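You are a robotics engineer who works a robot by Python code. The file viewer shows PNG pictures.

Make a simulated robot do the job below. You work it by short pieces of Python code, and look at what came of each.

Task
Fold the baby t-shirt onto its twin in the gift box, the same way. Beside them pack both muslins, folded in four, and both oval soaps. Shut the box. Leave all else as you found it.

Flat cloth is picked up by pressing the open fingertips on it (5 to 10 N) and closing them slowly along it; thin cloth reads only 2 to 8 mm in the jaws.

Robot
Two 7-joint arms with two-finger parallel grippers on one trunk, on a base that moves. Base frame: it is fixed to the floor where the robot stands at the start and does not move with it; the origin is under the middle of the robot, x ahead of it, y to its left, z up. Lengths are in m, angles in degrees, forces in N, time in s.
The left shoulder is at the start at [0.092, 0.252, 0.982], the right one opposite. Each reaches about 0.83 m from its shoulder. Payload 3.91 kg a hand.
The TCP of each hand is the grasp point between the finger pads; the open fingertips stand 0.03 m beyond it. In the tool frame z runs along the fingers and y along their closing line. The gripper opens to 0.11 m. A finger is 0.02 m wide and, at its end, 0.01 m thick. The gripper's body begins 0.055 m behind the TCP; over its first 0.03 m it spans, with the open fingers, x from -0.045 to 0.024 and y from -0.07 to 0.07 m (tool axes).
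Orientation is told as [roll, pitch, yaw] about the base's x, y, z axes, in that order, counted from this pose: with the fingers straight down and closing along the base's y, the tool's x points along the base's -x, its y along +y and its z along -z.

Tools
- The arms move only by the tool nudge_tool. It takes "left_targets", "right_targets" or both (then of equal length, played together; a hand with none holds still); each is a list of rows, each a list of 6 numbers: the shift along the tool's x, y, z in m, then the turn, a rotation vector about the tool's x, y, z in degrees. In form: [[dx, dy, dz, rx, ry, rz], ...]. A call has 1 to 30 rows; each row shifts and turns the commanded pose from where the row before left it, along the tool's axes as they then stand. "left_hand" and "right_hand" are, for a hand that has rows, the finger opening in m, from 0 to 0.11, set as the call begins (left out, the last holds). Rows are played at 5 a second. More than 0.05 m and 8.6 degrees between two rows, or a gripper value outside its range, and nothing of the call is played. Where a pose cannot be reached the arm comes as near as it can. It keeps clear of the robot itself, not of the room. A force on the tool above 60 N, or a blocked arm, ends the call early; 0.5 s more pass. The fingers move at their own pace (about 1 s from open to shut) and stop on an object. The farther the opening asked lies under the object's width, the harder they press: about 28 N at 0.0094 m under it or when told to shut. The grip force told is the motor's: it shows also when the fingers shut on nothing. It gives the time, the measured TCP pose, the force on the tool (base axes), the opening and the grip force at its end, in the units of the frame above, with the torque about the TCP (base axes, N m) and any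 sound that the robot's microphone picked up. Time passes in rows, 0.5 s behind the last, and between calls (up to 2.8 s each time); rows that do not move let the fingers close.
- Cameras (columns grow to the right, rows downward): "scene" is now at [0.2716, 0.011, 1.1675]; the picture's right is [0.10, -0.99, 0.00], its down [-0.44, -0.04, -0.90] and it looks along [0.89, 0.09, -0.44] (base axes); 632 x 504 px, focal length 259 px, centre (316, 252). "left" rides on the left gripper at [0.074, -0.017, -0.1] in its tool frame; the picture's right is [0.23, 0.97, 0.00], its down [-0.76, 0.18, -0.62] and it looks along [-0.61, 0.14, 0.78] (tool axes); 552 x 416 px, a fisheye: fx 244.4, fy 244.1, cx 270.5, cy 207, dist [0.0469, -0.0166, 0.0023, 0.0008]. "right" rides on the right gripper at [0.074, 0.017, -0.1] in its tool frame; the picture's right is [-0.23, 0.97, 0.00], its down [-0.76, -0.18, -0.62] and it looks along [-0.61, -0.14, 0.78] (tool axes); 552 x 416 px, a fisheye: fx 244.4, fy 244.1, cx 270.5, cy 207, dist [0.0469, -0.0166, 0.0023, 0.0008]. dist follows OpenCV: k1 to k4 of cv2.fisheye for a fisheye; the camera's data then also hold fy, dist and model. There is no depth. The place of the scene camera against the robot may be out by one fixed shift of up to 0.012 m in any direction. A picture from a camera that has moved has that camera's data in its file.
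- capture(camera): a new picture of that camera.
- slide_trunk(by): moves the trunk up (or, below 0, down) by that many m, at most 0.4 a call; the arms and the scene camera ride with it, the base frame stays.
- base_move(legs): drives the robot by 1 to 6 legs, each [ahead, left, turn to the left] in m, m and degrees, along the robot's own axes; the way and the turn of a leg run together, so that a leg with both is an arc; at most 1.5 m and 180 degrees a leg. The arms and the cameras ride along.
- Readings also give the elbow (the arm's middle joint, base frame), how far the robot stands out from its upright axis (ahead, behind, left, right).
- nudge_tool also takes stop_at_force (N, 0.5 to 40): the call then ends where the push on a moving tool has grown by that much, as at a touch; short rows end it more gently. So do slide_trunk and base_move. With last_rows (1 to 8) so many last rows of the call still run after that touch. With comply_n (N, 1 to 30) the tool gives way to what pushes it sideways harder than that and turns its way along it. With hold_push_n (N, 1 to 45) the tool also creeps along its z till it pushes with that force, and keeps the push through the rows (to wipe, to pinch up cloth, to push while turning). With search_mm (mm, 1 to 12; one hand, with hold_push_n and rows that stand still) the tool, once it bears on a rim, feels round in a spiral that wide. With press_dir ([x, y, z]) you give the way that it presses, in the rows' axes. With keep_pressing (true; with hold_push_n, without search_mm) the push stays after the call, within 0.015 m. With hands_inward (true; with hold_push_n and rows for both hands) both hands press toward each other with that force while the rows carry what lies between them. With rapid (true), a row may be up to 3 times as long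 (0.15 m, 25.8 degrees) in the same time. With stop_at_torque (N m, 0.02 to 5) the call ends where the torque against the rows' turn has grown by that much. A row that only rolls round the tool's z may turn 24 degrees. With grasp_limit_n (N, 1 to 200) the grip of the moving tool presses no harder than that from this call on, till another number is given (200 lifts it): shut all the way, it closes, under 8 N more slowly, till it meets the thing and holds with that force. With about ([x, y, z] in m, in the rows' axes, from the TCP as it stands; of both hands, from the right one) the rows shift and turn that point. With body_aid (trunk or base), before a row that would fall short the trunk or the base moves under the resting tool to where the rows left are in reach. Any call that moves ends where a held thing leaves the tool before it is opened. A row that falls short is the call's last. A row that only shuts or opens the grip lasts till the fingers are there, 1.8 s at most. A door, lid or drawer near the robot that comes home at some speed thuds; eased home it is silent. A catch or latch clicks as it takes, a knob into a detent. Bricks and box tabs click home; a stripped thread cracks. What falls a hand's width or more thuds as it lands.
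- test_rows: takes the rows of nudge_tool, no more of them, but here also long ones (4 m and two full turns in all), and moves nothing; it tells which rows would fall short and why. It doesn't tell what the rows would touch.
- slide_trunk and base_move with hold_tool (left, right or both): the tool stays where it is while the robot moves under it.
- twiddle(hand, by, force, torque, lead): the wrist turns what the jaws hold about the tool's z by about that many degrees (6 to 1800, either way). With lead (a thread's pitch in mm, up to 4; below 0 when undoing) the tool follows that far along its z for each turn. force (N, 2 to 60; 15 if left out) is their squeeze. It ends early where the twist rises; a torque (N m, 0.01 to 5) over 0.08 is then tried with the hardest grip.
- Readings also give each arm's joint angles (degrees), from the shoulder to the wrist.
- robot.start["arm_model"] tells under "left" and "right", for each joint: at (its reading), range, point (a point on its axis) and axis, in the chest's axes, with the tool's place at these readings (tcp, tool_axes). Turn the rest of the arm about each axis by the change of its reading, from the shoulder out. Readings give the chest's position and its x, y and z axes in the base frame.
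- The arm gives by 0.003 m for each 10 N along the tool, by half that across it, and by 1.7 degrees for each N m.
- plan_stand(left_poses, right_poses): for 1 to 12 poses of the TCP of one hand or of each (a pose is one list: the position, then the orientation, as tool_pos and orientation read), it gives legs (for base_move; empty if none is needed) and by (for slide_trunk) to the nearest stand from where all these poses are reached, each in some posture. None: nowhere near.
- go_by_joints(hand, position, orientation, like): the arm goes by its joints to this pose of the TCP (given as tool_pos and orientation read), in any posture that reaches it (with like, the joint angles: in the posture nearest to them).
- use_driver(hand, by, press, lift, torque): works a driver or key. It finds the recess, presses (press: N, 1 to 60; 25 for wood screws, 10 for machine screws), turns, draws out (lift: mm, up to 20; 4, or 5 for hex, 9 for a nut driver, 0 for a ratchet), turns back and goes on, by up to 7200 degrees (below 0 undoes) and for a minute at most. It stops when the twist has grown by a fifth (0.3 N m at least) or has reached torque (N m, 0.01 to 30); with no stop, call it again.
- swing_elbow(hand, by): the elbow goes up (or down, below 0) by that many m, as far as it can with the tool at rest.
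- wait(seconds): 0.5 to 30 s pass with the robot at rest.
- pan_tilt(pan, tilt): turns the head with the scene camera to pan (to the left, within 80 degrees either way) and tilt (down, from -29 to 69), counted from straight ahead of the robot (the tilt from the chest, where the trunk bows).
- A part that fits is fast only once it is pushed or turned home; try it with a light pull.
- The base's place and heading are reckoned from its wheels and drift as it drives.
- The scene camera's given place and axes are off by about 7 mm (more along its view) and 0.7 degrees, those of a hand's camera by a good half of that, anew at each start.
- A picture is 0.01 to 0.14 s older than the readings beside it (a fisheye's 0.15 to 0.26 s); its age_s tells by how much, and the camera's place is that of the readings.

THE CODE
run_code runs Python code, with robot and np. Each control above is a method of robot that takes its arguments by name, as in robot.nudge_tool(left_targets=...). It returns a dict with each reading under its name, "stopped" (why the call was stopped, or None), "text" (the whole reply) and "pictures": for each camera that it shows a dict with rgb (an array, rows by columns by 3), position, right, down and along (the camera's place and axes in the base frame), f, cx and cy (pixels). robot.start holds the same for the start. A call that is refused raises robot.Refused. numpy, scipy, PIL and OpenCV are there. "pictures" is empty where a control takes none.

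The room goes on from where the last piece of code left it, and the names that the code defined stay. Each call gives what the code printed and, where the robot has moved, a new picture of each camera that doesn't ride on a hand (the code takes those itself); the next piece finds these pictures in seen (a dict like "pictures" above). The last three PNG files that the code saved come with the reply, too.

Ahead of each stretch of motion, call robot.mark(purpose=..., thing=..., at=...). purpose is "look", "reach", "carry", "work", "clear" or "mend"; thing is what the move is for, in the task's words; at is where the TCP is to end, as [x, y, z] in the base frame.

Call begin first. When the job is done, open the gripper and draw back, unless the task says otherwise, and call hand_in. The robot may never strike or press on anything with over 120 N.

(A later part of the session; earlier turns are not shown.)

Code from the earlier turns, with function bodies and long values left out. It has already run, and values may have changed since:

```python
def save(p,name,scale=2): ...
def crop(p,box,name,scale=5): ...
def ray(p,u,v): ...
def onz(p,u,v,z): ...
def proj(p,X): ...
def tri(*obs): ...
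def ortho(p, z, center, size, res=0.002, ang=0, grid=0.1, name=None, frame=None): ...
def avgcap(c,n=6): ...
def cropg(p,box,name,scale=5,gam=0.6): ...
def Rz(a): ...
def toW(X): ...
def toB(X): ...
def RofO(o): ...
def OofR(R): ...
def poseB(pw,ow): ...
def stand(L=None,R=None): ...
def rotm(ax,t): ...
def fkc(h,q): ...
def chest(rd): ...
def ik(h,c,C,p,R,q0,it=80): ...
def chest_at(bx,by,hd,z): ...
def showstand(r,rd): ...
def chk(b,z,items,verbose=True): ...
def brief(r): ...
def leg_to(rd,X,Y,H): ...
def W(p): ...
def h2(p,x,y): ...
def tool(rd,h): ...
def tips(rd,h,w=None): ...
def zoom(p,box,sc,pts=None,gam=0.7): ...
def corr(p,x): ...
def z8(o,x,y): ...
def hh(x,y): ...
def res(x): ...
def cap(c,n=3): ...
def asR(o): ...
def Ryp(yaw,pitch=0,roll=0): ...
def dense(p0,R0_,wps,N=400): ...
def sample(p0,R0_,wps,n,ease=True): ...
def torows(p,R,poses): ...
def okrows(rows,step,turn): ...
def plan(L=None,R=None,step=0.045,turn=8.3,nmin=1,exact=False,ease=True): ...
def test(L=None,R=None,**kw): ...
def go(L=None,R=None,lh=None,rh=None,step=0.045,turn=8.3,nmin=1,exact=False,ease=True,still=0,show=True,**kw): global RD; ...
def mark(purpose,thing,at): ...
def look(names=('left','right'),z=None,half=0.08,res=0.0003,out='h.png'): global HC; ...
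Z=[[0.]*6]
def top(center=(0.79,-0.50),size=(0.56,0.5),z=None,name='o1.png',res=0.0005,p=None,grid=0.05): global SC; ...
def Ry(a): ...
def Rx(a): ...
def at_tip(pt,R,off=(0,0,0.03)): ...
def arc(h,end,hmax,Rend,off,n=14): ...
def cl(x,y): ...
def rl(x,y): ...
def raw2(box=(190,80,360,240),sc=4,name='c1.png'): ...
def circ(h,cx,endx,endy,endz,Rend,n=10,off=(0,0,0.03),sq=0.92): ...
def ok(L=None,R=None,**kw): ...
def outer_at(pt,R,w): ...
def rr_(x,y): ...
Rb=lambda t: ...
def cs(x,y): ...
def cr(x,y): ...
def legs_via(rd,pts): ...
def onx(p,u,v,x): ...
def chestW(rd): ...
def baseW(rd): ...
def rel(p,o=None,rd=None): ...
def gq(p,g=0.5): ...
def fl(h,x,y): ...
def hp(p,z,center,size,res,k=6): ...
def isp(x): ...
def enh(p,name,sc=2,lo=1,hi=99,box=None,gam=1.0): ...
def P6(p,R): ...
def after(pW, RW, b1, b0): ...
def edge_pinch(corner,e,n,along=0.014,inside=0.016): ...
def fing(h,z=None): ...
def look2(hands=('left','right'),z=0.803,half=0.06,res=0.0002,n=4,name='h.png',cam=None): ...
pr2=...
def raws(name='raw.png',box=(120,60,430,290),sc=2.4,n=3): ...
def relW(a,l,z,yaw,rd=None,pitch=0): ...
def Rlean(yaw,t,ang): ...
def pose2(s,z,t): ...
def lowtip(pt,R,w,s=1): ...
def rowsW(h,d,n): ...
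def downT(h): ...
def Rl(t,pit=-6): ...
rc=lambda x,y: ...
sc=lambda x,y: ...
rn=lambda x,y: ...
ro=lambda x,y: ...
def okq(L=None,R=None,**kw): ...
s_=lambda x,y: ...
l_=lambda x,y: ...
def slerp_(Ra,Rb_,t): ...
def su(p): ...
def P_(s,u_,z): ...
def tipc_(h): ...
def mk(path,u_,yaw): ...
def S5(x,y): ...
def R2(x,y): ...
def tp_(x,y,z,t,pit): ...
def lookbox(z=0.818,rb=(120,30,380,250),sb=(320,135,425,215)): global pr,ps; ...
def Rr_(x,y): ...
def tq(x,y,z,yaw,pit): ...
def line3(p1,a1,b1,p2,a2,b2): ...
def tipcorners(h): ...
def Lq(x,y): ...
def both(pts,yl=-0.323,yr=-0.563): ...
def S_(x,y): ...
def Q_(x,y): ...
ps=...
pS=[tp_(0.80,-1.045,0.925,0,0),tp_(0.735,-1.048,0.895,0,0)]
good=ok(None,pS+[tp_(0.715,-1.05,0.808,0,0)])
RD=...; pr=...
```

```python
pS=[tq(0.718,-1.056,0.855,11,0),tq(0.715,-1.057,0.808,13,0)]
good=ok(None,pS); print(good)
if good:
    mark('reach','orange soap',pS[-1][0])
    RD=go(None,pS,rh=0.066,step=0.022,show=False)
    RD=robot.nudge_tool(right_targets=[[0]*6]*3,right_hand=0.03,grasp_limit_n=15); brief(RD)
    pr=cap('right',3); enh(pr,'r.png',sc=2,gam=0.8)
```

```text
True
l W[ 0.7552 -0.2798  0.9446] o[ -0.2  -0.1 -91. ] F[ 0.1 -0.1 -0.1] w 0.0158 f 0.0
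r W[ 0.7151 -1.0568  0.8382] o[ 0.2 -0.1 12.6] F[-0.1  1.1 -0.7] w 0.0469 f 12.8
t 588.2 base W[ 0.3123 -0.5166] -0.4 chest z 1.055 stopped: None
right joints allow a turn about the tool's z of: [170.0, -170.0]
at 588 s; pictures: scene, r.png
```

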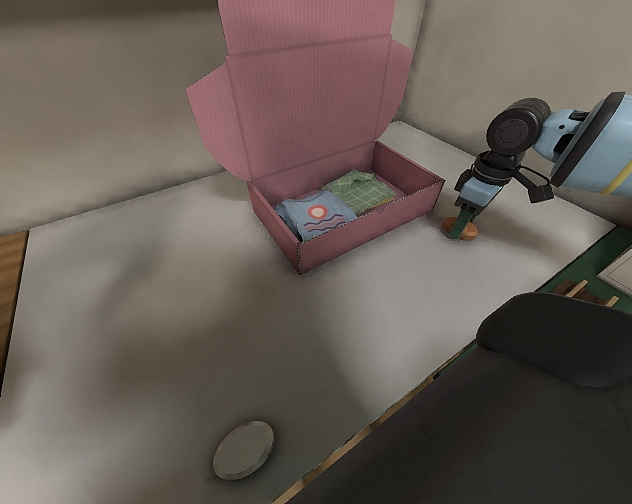

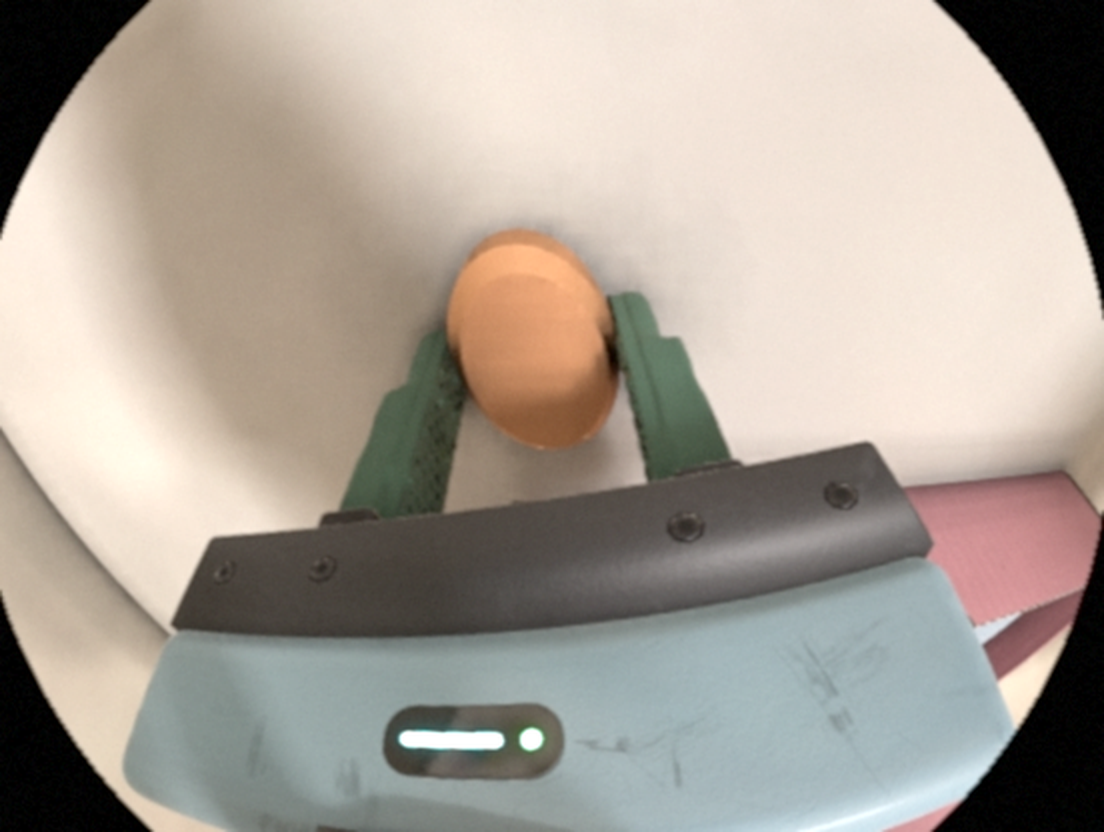

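```python
pS=[tq(0.72,-1.052,0.87,11,0),tq(0.755,-1.035,0.912,7,0),tq(0.82,-1.01,0.915,2,0),tq(0.849,-1.002,0.885,0,0),tq(0.85,-1.002,0.828,0,0)]
good=ok(None,pS); print(good)
if good:
    mark('carry','orange soap',np.array([0.85,-1.002,0.842]))
    RD=go(None,pS,step=0.03)
    pr=cap('right',3); enh(pr,'r.png',sc=2,gam=0.8)
    ortho(pr,0.886,(0.84,-0.98),(0.24,0.14),res=0.0002,grid=0.01,name='o.png');
```

```text
True
l W[ 0.7552 -0.28    0.9447] o[ -0.2  -0.1 -91. ] F[ 0.2 -0.   0. ] w 0.0158 f 0.1
r W[ 0.8507 -1.0016  0.8575] o[-0.3  0.1  0.4] F[-0.3  0.8 -0.9] w 0.0469 f 12.9
t 591.2 base W[ 0.3123 -0.5166] -0.4 chest z 1.054 stopped: None
right joints allow a turn about the tool's z of: [150.0, -180.0]
at 591 s; pictures: scene, r.png, o.png
```

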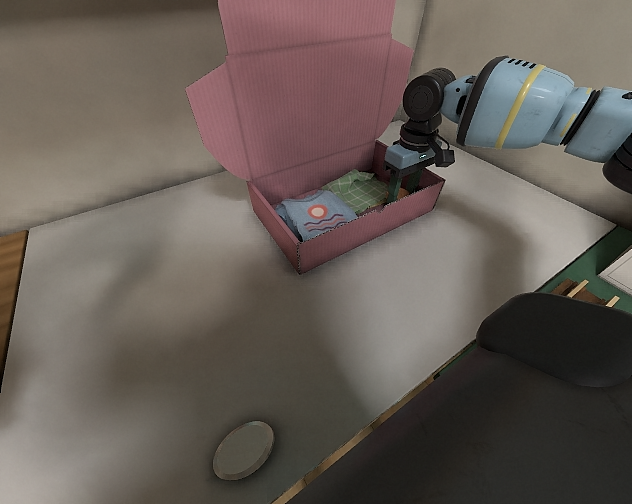

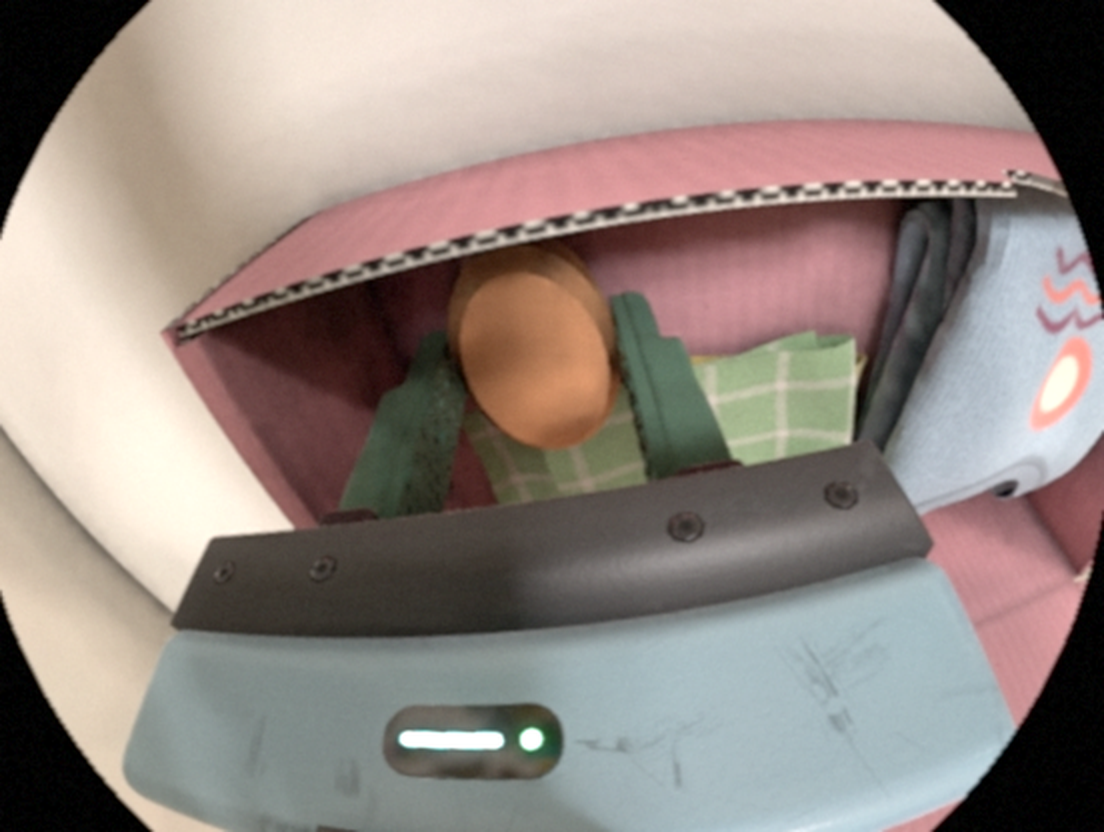

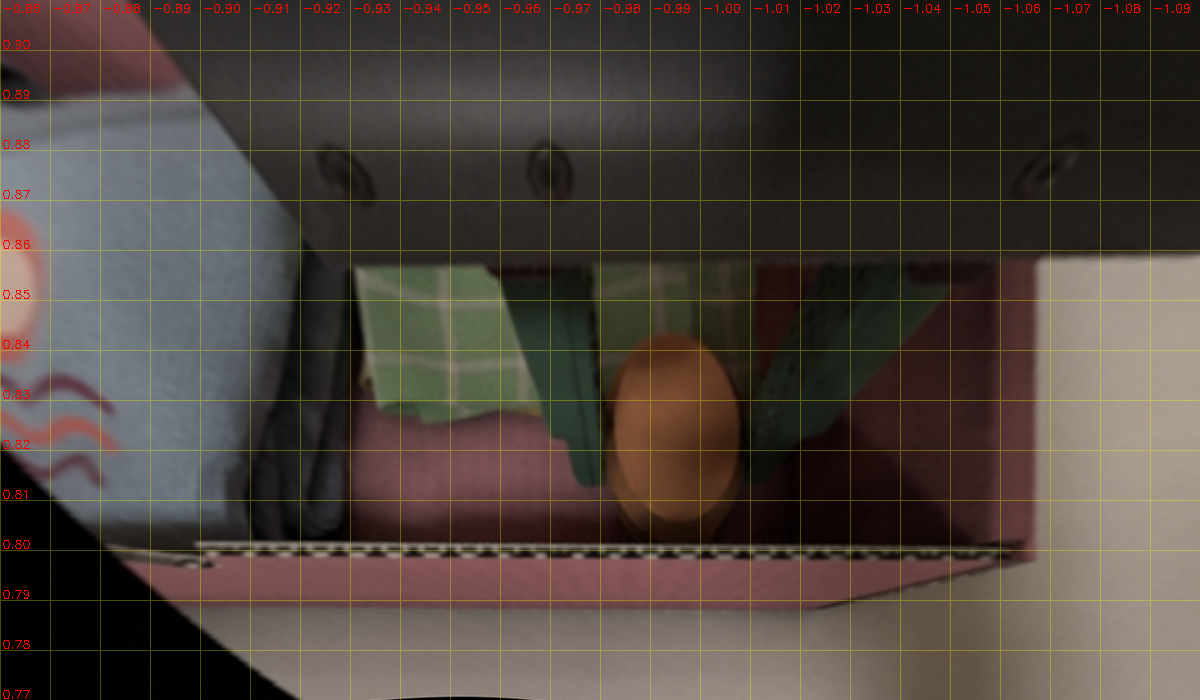

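```python
RD=robot.nudge_tool(right_targets=[[0,0,0.004,0,0,0]]*6,stop_at_force=2.0); brief(RD)
pR,_=tool(RD,'right')
mark('clear','orange soap',np.array([0.83,-0.97,0.95]))
RD=robot.nudge_tool(right_targets=[[0]*6]*1,right_hand=0.062)
pS=[(pR+np.array([0,0,0.04]),Ryp(0)),(pR+np.array([-0.002,0.004,0.085]),Ryp(0)),(np.array([0.85,-0.88,0.955]),Ryp(10)),(np.array([0.855,-0.80,0.955]),Ryp(20))]
good=ok(None,pS); print(good)
if good:
    RD=go(None,pS,step=0.035)
    pr=cap('right',3); enh(pr,'r.png',sc=2.2,gam=0.8)
    ortho(pr,0.85,(0.90,-0.85),(0.40,0.26),res=0.00033,grid=0.02,name='o.png')
    ps=cap('scene',3); ortho(ps,0.826,(0.60,-0.507),(0.14,0.12),res=0.0002,grid=0.02,name='o2.png')
for yaw in (90,-90):
    print(yaw,ok(None,[tq(0.70,-0.62,0.92,yaw*0.6,0),tq(0.604,-0.507,0.87,yaw,0),tq(0.604,-0.507,0.808,yaw,0)]))
```

```text
l W[ 0.7552 -0.2798  0.9446] o[ -0.2  -0.1 -91. ] F[ 0.2 -0.1 -0.3] w 0.0158 f 0.1
r W[ 0.8508 -1.0021  0.8431] o[-0.3  0.1  0.5] F[-0.5  0.3 -0.9] w 0.0469 f 13.2
t 592.9 base W[ 0.3123 -0.5166] -0.4 chest z 1.054 stopped: stopped in row 6 (right hand): the force on the tool changed by as much as was asked; the commanded pose now lies on the row's line, as far along as the tool got
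right joints allow a turn about the tool's z of: [150.0, -180.0]
stopped in row 6 (right hand): the force on the tool changed by as much as was asked; the commanded pose now lies on the row's line, as far along as the tool got
True
l W[ 0.7552 -0.28    0.9447] o[ -0.2  -0.1 -91. ] F[ 0.2 -0.1 -0.2] w 0.0158 f 0.0
r W[ 0.8553 -0.7999  0.9552] o[ 0.2 -0.1 19.7] F[-0.4  0.4 -0.1] w 0.0619 f 0.0
t 596.5 base W[ 0.3122 -0.5166] -0.4 chest z 1.054 stopped: None
right joints allow a turn about the tool's z of: [150.0, -200.0]
90 True
right hand would fall short: row 15, 16, 17, 18 (row 15: joint 1, 7 at its end (1 is at the shoulder); short by 0.006 m and 1.0 degrees; another posture of the arm reaches the last pose; with body_aid the robot looks for a place from which the rows are in reach)
-90 False
at 596 s; pictures: scene, r.png, o.png, o2.png
```

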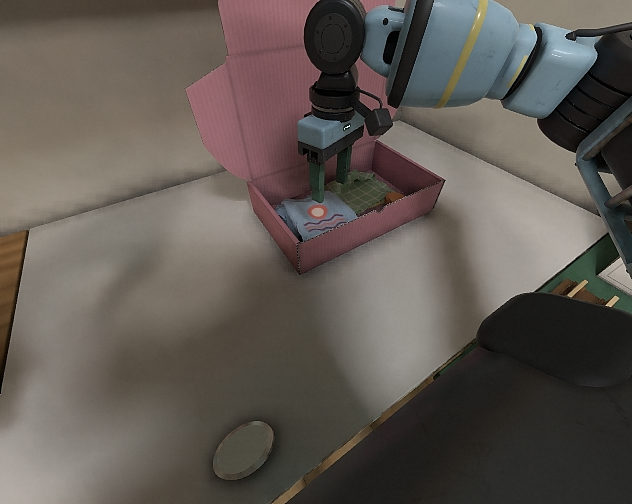

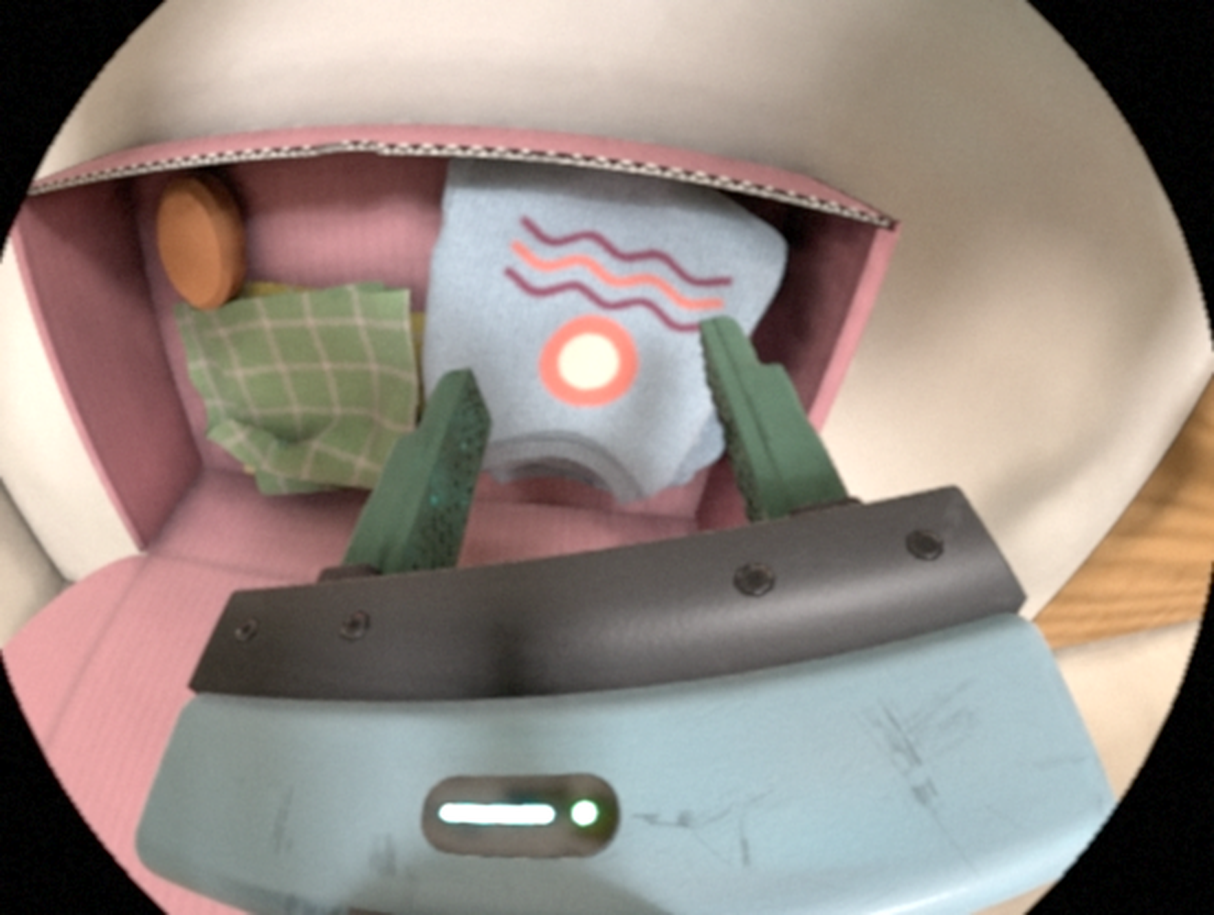

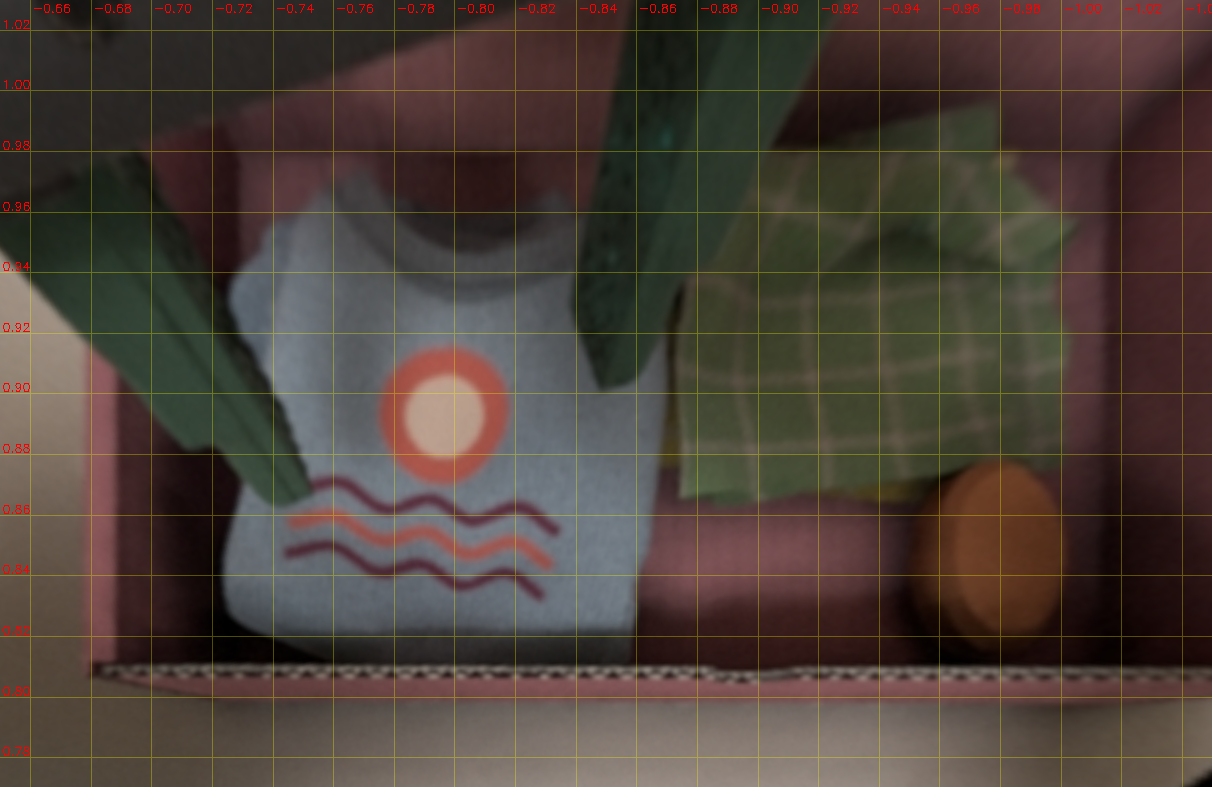

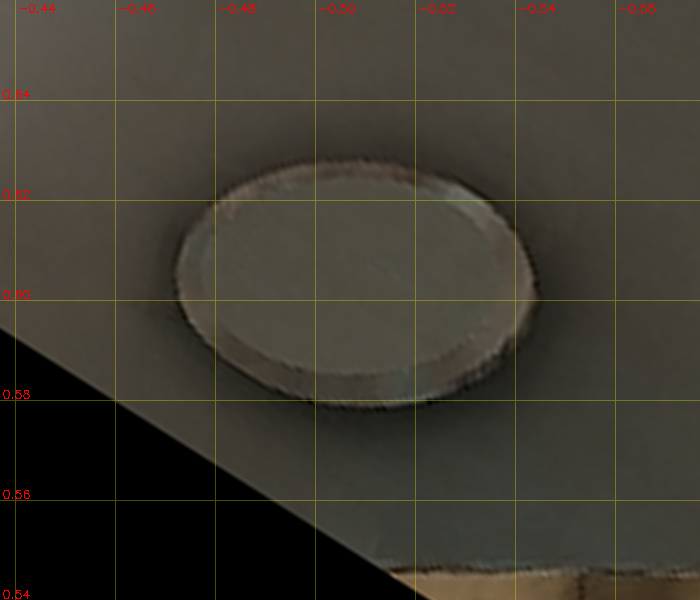

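```python
pS=[tq(0.76,-0.66,0.93,50,0),tq(0.65,-0.545,0.90,78,0),tq(0.605,-0.512,0.868,86,0)]
good=ok(None,pS+[tq(0.6035,-0.508,0.808,86,0)]); print(good)
if good:
    mark('reach','white soap',np.array([0.6035,-0.508,0.838]))
    RD=go(None,pS,rh=0.07,step=0.04)
    look2(('right',),z=0.824,half=0.07,res=0.0002)
    print(toW(np.array(RD['right_elbow'])))
```

```text
True
l W[ 0.7552 -0.2801  0.9446] o[ -0.2  -0.1 -91. ] F[ 0.   0.  -0.2] w 0.0158 f 0.0
r W[ 0.6054 -0.5127  0.8975] o[-0.1  0.3 85.9] F[-0.4  0.5 -0.3] w 0.0699 f 0.0
t 599.6 base W[ 0.3122 -0.5166] -0.4 chest z 1.055 stopped: None
right joints allow a turn about the tool's z of: [150.0, -200.0]
[ 0.7152 -0.7984  1.1151]
at 600 s; pictures: scene, h.png
```

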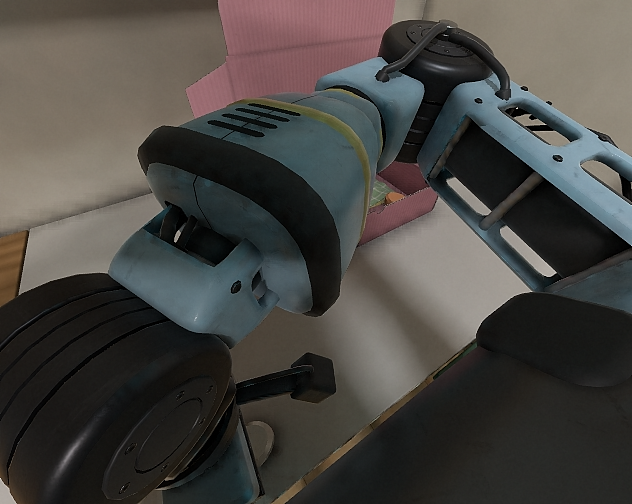

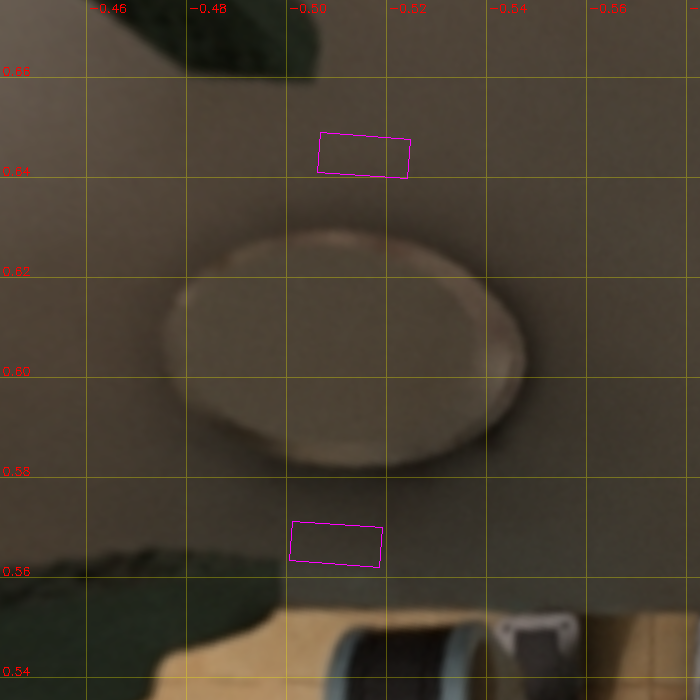

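```python
pS=[tq(0.6055,-0.5105,0.808,84,0)]
pT=[tq(0.62,-0.53,0.865,80,0),tq(0.70,-0.70,0.915,45,0),tq(0.79,-0.87,0.92,12,0),tq(0.846,-0.925,0.895,0,0),tq(0.849,-0.927,0.828,0,0)]
good=ok(None,pS+pT); print(good)
if good:
    RD=go(None,pS,rh=0.066,step=0.022,show=False)
    RD=robot.nudge_tool(right_targets=[[0]*6]*3,right_hand=0.03,grasp_limit_n=15); brief(RD)
    if 0.04<RD['right_grip_width']<0.055:
        mark('carry','white soap',np.array([0.849,-0.927,0.842]))
        RD=go(None,pT,step=0.035)
        pr=cap('right',3); enh(pr,'r.png',sc=2,gam=0.8)
```

```text
True
l W[ 0.7552 -0.2798  0.9446] o[ -0.2  -0.1 -91. ] F[0.  0.  0.1] w 0.0158 f 0.1
r W[ 0.6056 -0.5106  0.8376] o[ 0.2 -0.2 84.2] F[-0.5  0.1 -0.6] w 0.0469 f 12.9
t 602.5 base W[ 0.3123 -0.5166] -0.4 chest z 1.055 stopped: None
right joints allow a turn about the tool's z of: [140.0, -200.0]
l W[ 0.7552 -0.28    0.9448] o[ -0.2  -0.1 -91. ] F[0.  0.  0.1] w 0.0158 f 0.1
r W[ 0.8478 -0.9278  0.8582] o[ 0.  -0.2 -0.2] F[-0.4  0.6 -1. ] w 0.0469 f 13.6
t 607.4 base W[ 0.3123 -0.5166] -0.4 chest z 1.054 stopped: None
right joints allow a turn about the tool's z of: [140.0, -200.0]
at 607 s; pictures: scene, r.png
```

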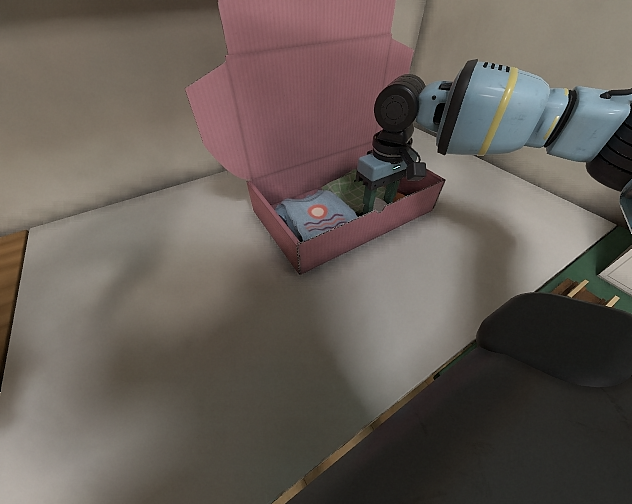

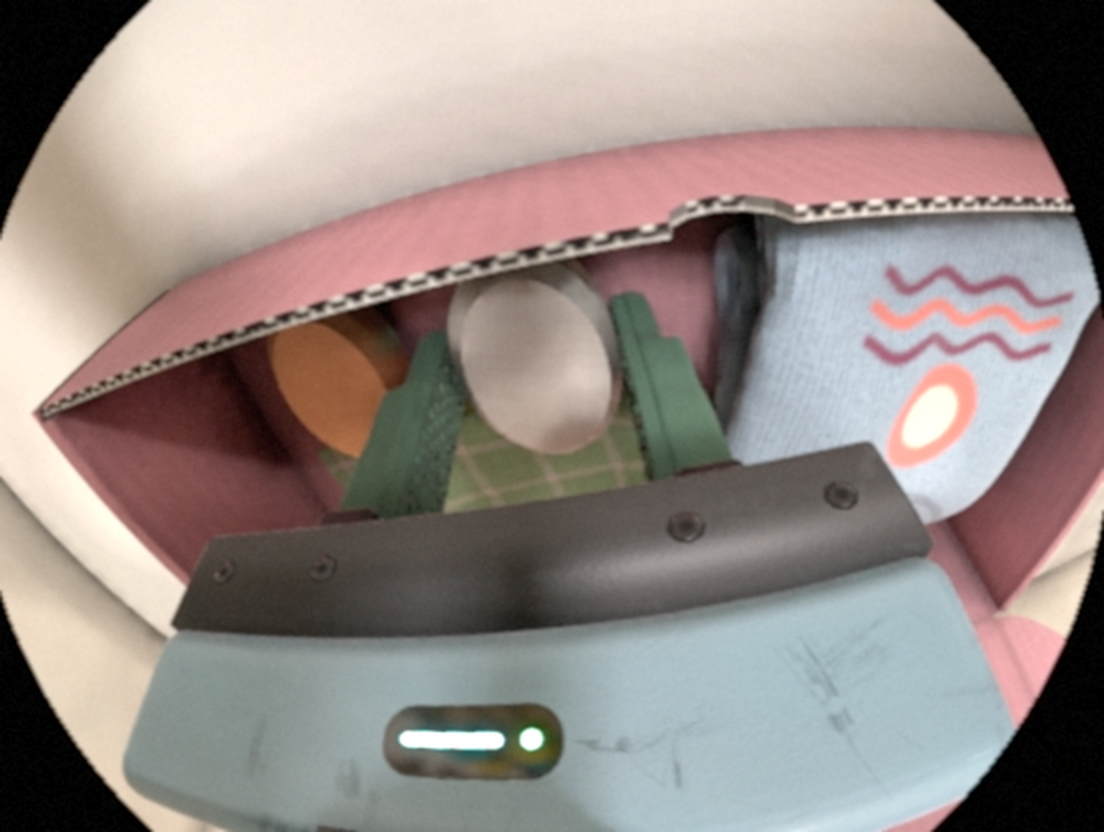

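```python
RD=robot.nudge_tool(right_targets=[[-0.001,0,0.004,0,0,0]]+[[0,0,0.004,0,0,0]]*5,stop_at_force=2.0); brief(RD)
pR,_=tool(RD,'right')
mark('clear','white soap',np.array([0.888,-0.83,0.945]))
RD=robot.nudge_tool(right_targets=[[0]*6]*1,right_hand=0.062)
pS=[(pR+np.array([0,0,0.04]),Ryp(0)),(pR+np.array([0.008,0.01,0.08]),Ryp(0)),(np.array([0.888,-0.83,0.945]),Ryp(0))]
good=ok(None,pS); print(good)
if good:
    RD=go(None,pS,step=0.035)
    pr=cap('right',5); enh(pr,'r.png',sc=2.2,gam=0.7)
    o=ortho(pr,0.84,(0.90,-0.87),(0.42,0.26),res=0.00033,grid=0.02,name='o.png')
    ps=cap('scene',4); enh(ps,'s.png',sc=4,box=(170,0,470,290),gam=0.8)
    print(pr['position'])
```

```text
l W[ 0.7551 -0.2798  0.9446] o[ -0.2  -0.1 -91. ] F[-0.2 -0.1  0.1] w 0.0158 f 0.0
r W[ 0.8489 -0.9268  0.841 ] o[ 0.  -0.2 -0.2] F[-0.6  0.2  0. ] w 0.0469 f 13.2
t 609.1 base W[ 0.3123 -0.5166] -0.4 chest z 1.054 stopped: stopped in row 6 (right hand): the force on the tool changed by as much as was asked; the commanded pose now lies on the row's line, as far along as the tool got
right joints allow a turn about the tool's z of: [140.0, -200.0]
stopped in row 6 (right hand): the force on the tool changed by as much as was asked; the commanded pose now lies on the row's line, as far along as the tool got
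True
l W[ 0.7551 -0.2799  0.9447] o[ -0.2  -0.1 -91. ] F[ 0.2 -0.3 -0.2] w 0.0158 f 0.1
r W[ 0.8879 -0.8303  0.9456] o[-0.1 -0.1  0.2] F[-0.8  0.3 -0.4] w 0.0619 f 0.1
t 611.4 base W[ 0.3123 -0.5166] -0.4 chest z 1.053 stopped: None
right joints allow a turn about the tool's z of: [130.0, -210.0]
[ 0.8156 -0.8126  1.0451]
at 611 s; pictures: scene, r.png, o.png, s.png
```

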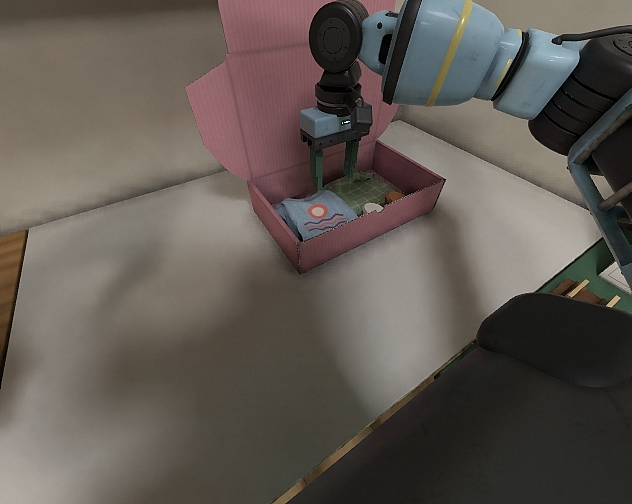

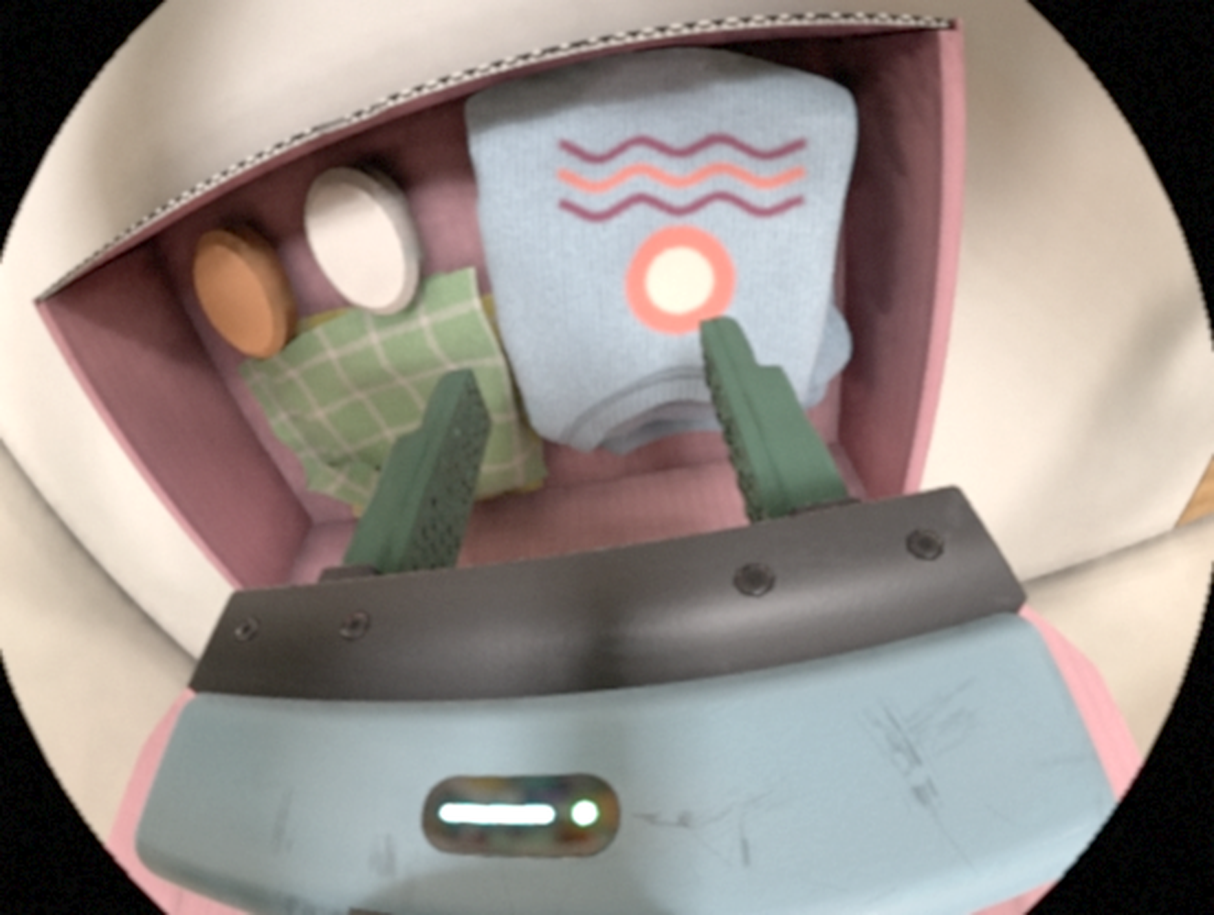

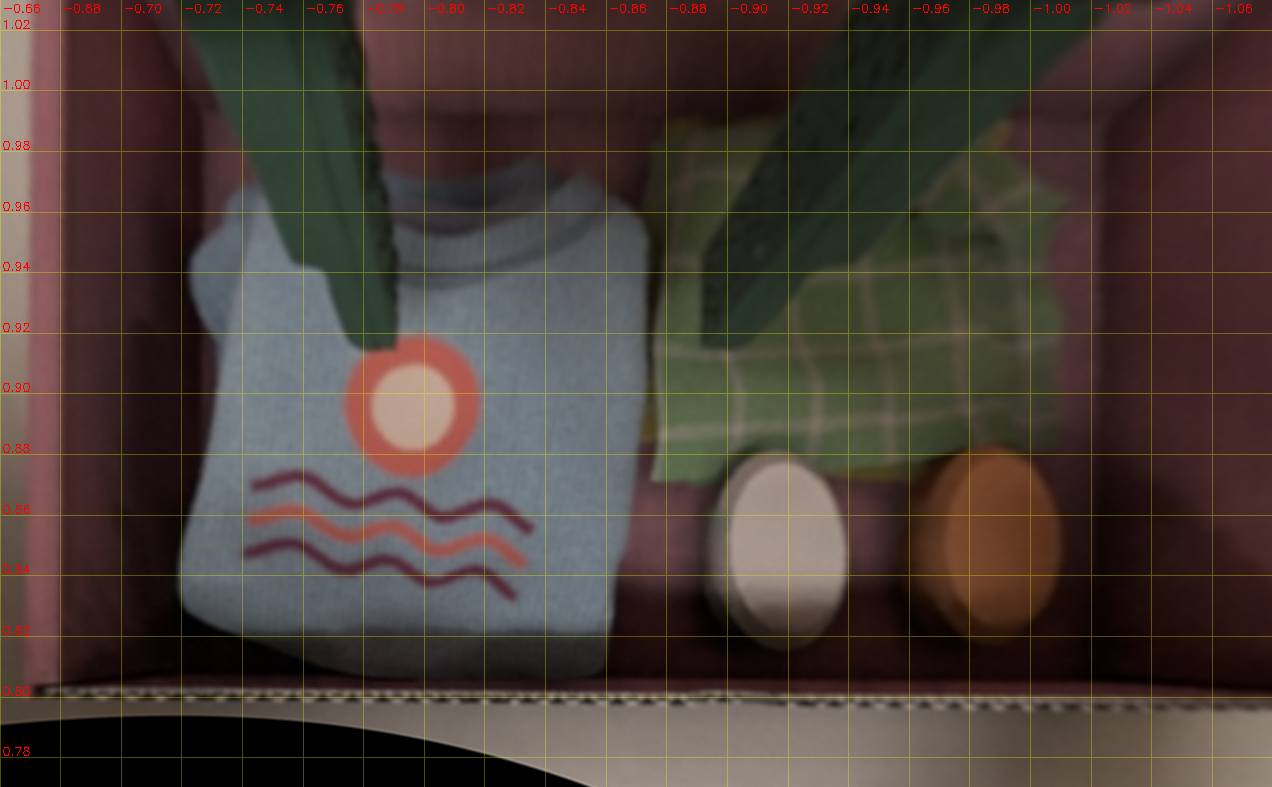

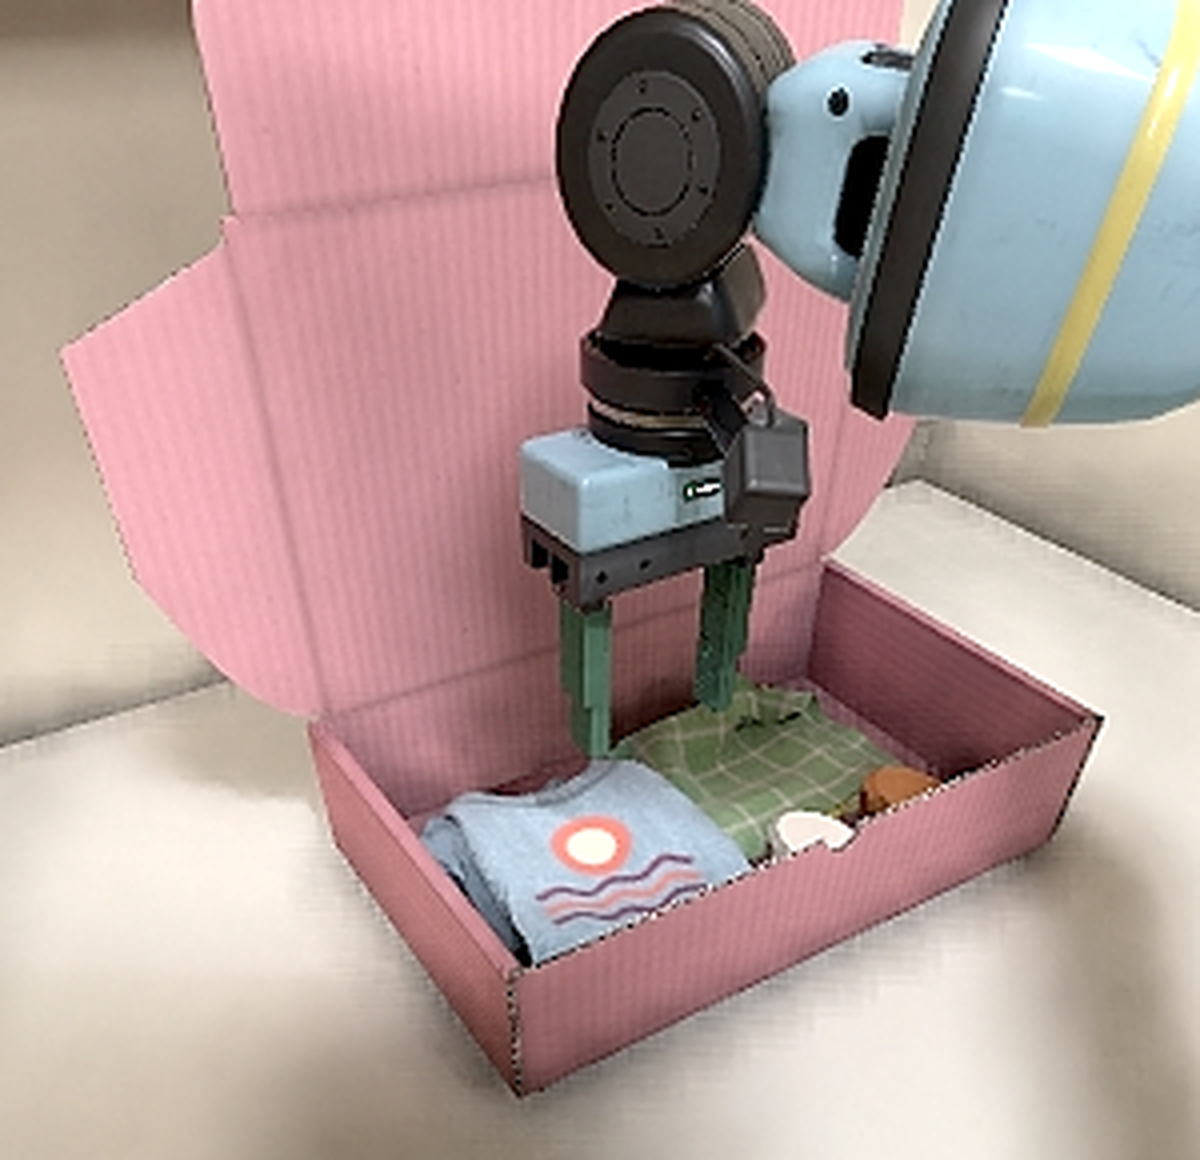

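```python
pS=[tq(0.885,-0.805,0.885,0,0),tq(0.884,-0.797,0.85,0,0)]
good=ok(None,pS+[tq(0.895,-0.80,0.82,0,0)]); print(good)
if good:
    mark('reach','baby t-shirt',np.array([0.884,-0.797,0.86]))
    RD=go(None,pS,rh=0.07,step=0.02,show=False)
    RD=robot.nudge_tool(right_targets=[[0,0,0.004,0,0,0]]*10,stop_at_force=2.0); brief(RD)
    pr=cap('right',3); enh(pr,'r.png',sc=2,gam=0.7)
```

```text
True
l W[ 0.7551 -0.2798  0.9446] o[ -0.2  -0.1 -91. ] F[ 0.1 -0.1 -0.1] w 0.0158 f 0.1
r W[ 0.8843 -0.7969  0.8693] o[ 0.2  0.2 -0.3] F[-0.1  0.3  0.9] w 0.0699 f 0.1
t 614.1 base W[ 0.3123 -0.5166] -0.4 chest z 1.054 stopped: stopped in row 5 (right hand): the force on the tool changed by as much as was asked; the commanded pose now lies on the row's line, as far along as the tool got
right joints allow a turn about the tool's z of: [130.0, -210.0]
stopped in row 5 (right hand): the force on the tool changed by as much as was asked; the commanded pose now lies on the row's line, as far along as the tool got
at 614 s; pictures: scene, r.png
```

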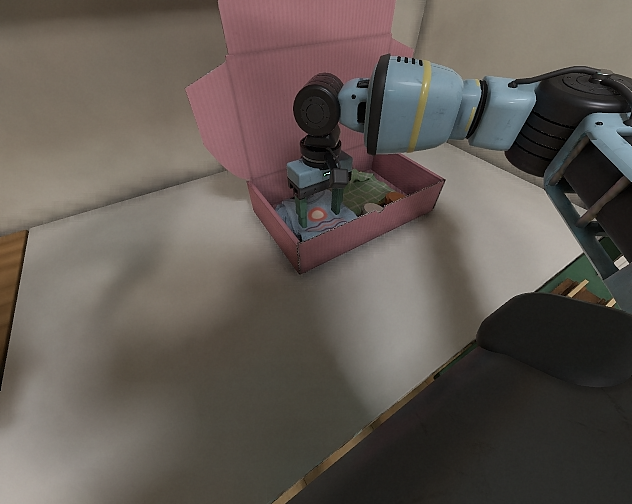

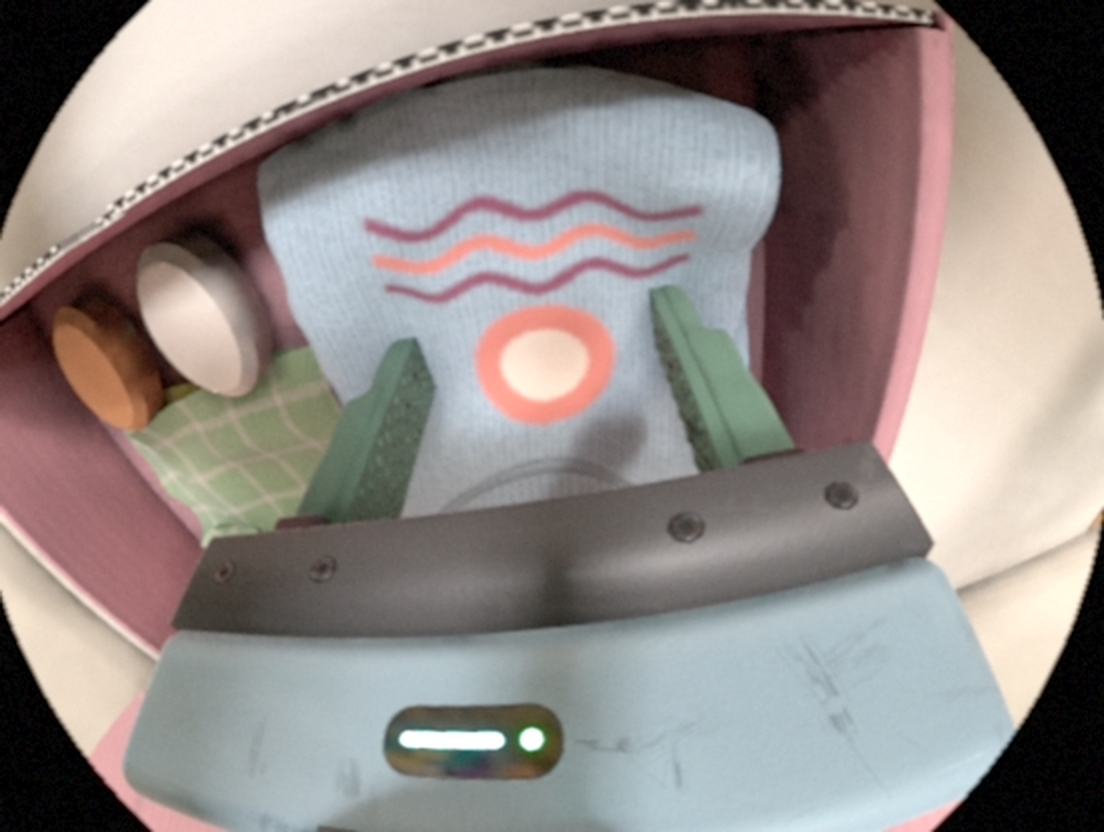

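```python
brief(RD)
import inspect
ps=cap('scene',3); pr=cap('right',3)
enh(ps,'s.png',sc=2); enh(pr,'r.png',sc=2)
```

```text
l W[ 0.7551 -0.2798  0.9446] o[ -0.2  -0.1 -91. ] F[ 0.1 -0.1 -0.1] w 0.0158 f 0.1
r W[ 0.8843 -0.7969  0.8693] o[ 0.2  0.2 -0.3] F[-0.1  0.3  0.9] w 0.0699 f 0.1
t 614.1 base W[ 0.3123 -0.5166] -0.4 chest z 1.054 stopped: stopped in row 5 (right hand): the force on the tool changed by as much as was asked; the commanded pose now lies on the row's line, as far along as the tool got
right joints allow a turn about the tool's z of: [130.0, -210.0]
stopped in row 5 (right hand): the force on the tool changed by as much as was asked; the commanded pose now lies on the row's line, as far along as the tool got
at 614 s; pictures: s.png, r.png
```

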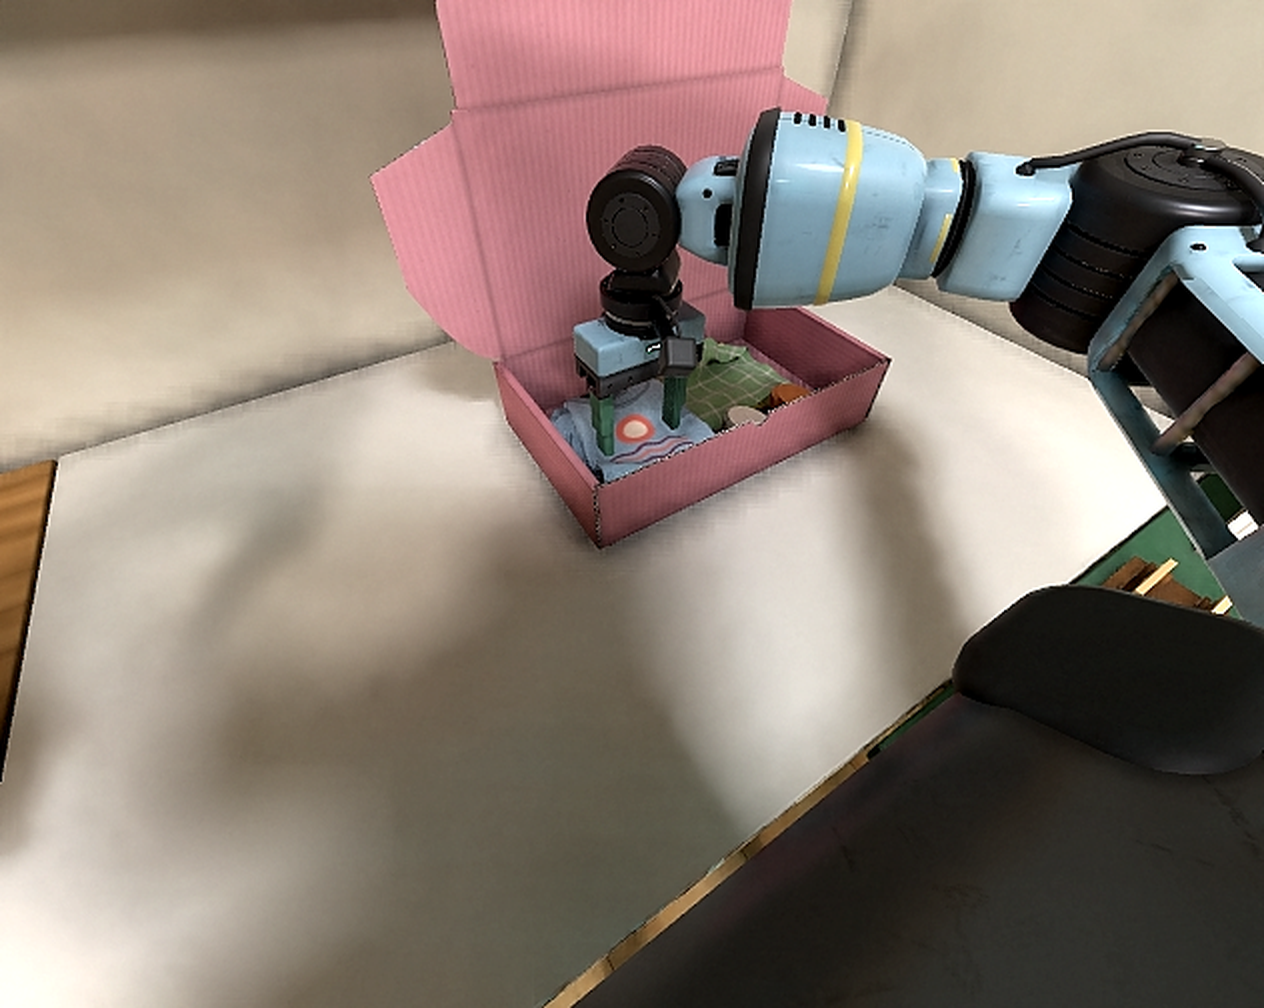

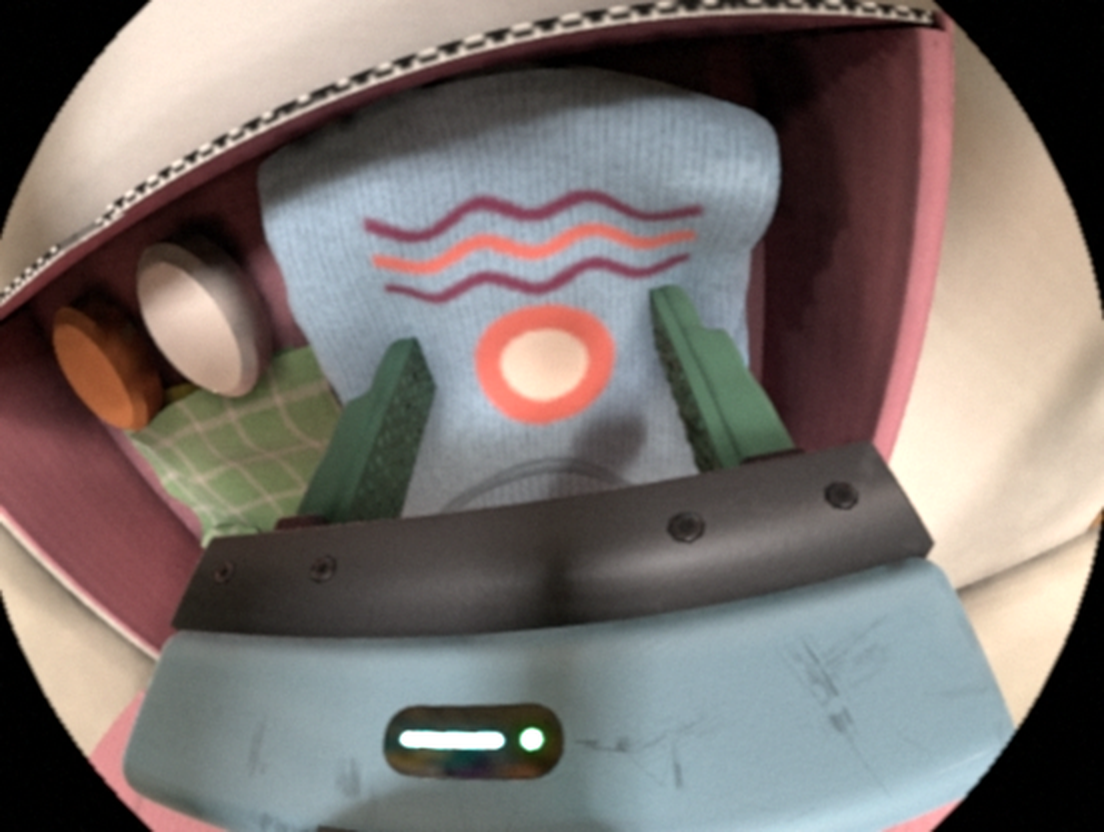

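```python
mark('work','baby t-shirt',[0.896,-0.801,0.866])
rows=[Z,Z,Z]+[[-0.002,-0.0007,0,0,0,0]]*7
RD=robot.nudge_tool(right_targets=rows,hold_push_n=3.5)
brief(RD)
pr2=cap('right',3); enh(pr2,'r.png',sc=2)
```

```text
Traceback (most recent call last):
  File "code251", line 3, in <module>
    RD=robot.nudge_tool(right_targets=rows,hold_push_n=3.5)
Refused: a row must be a list of 6 entries
at 614 s; pictures: none, as the robot has not moved
```

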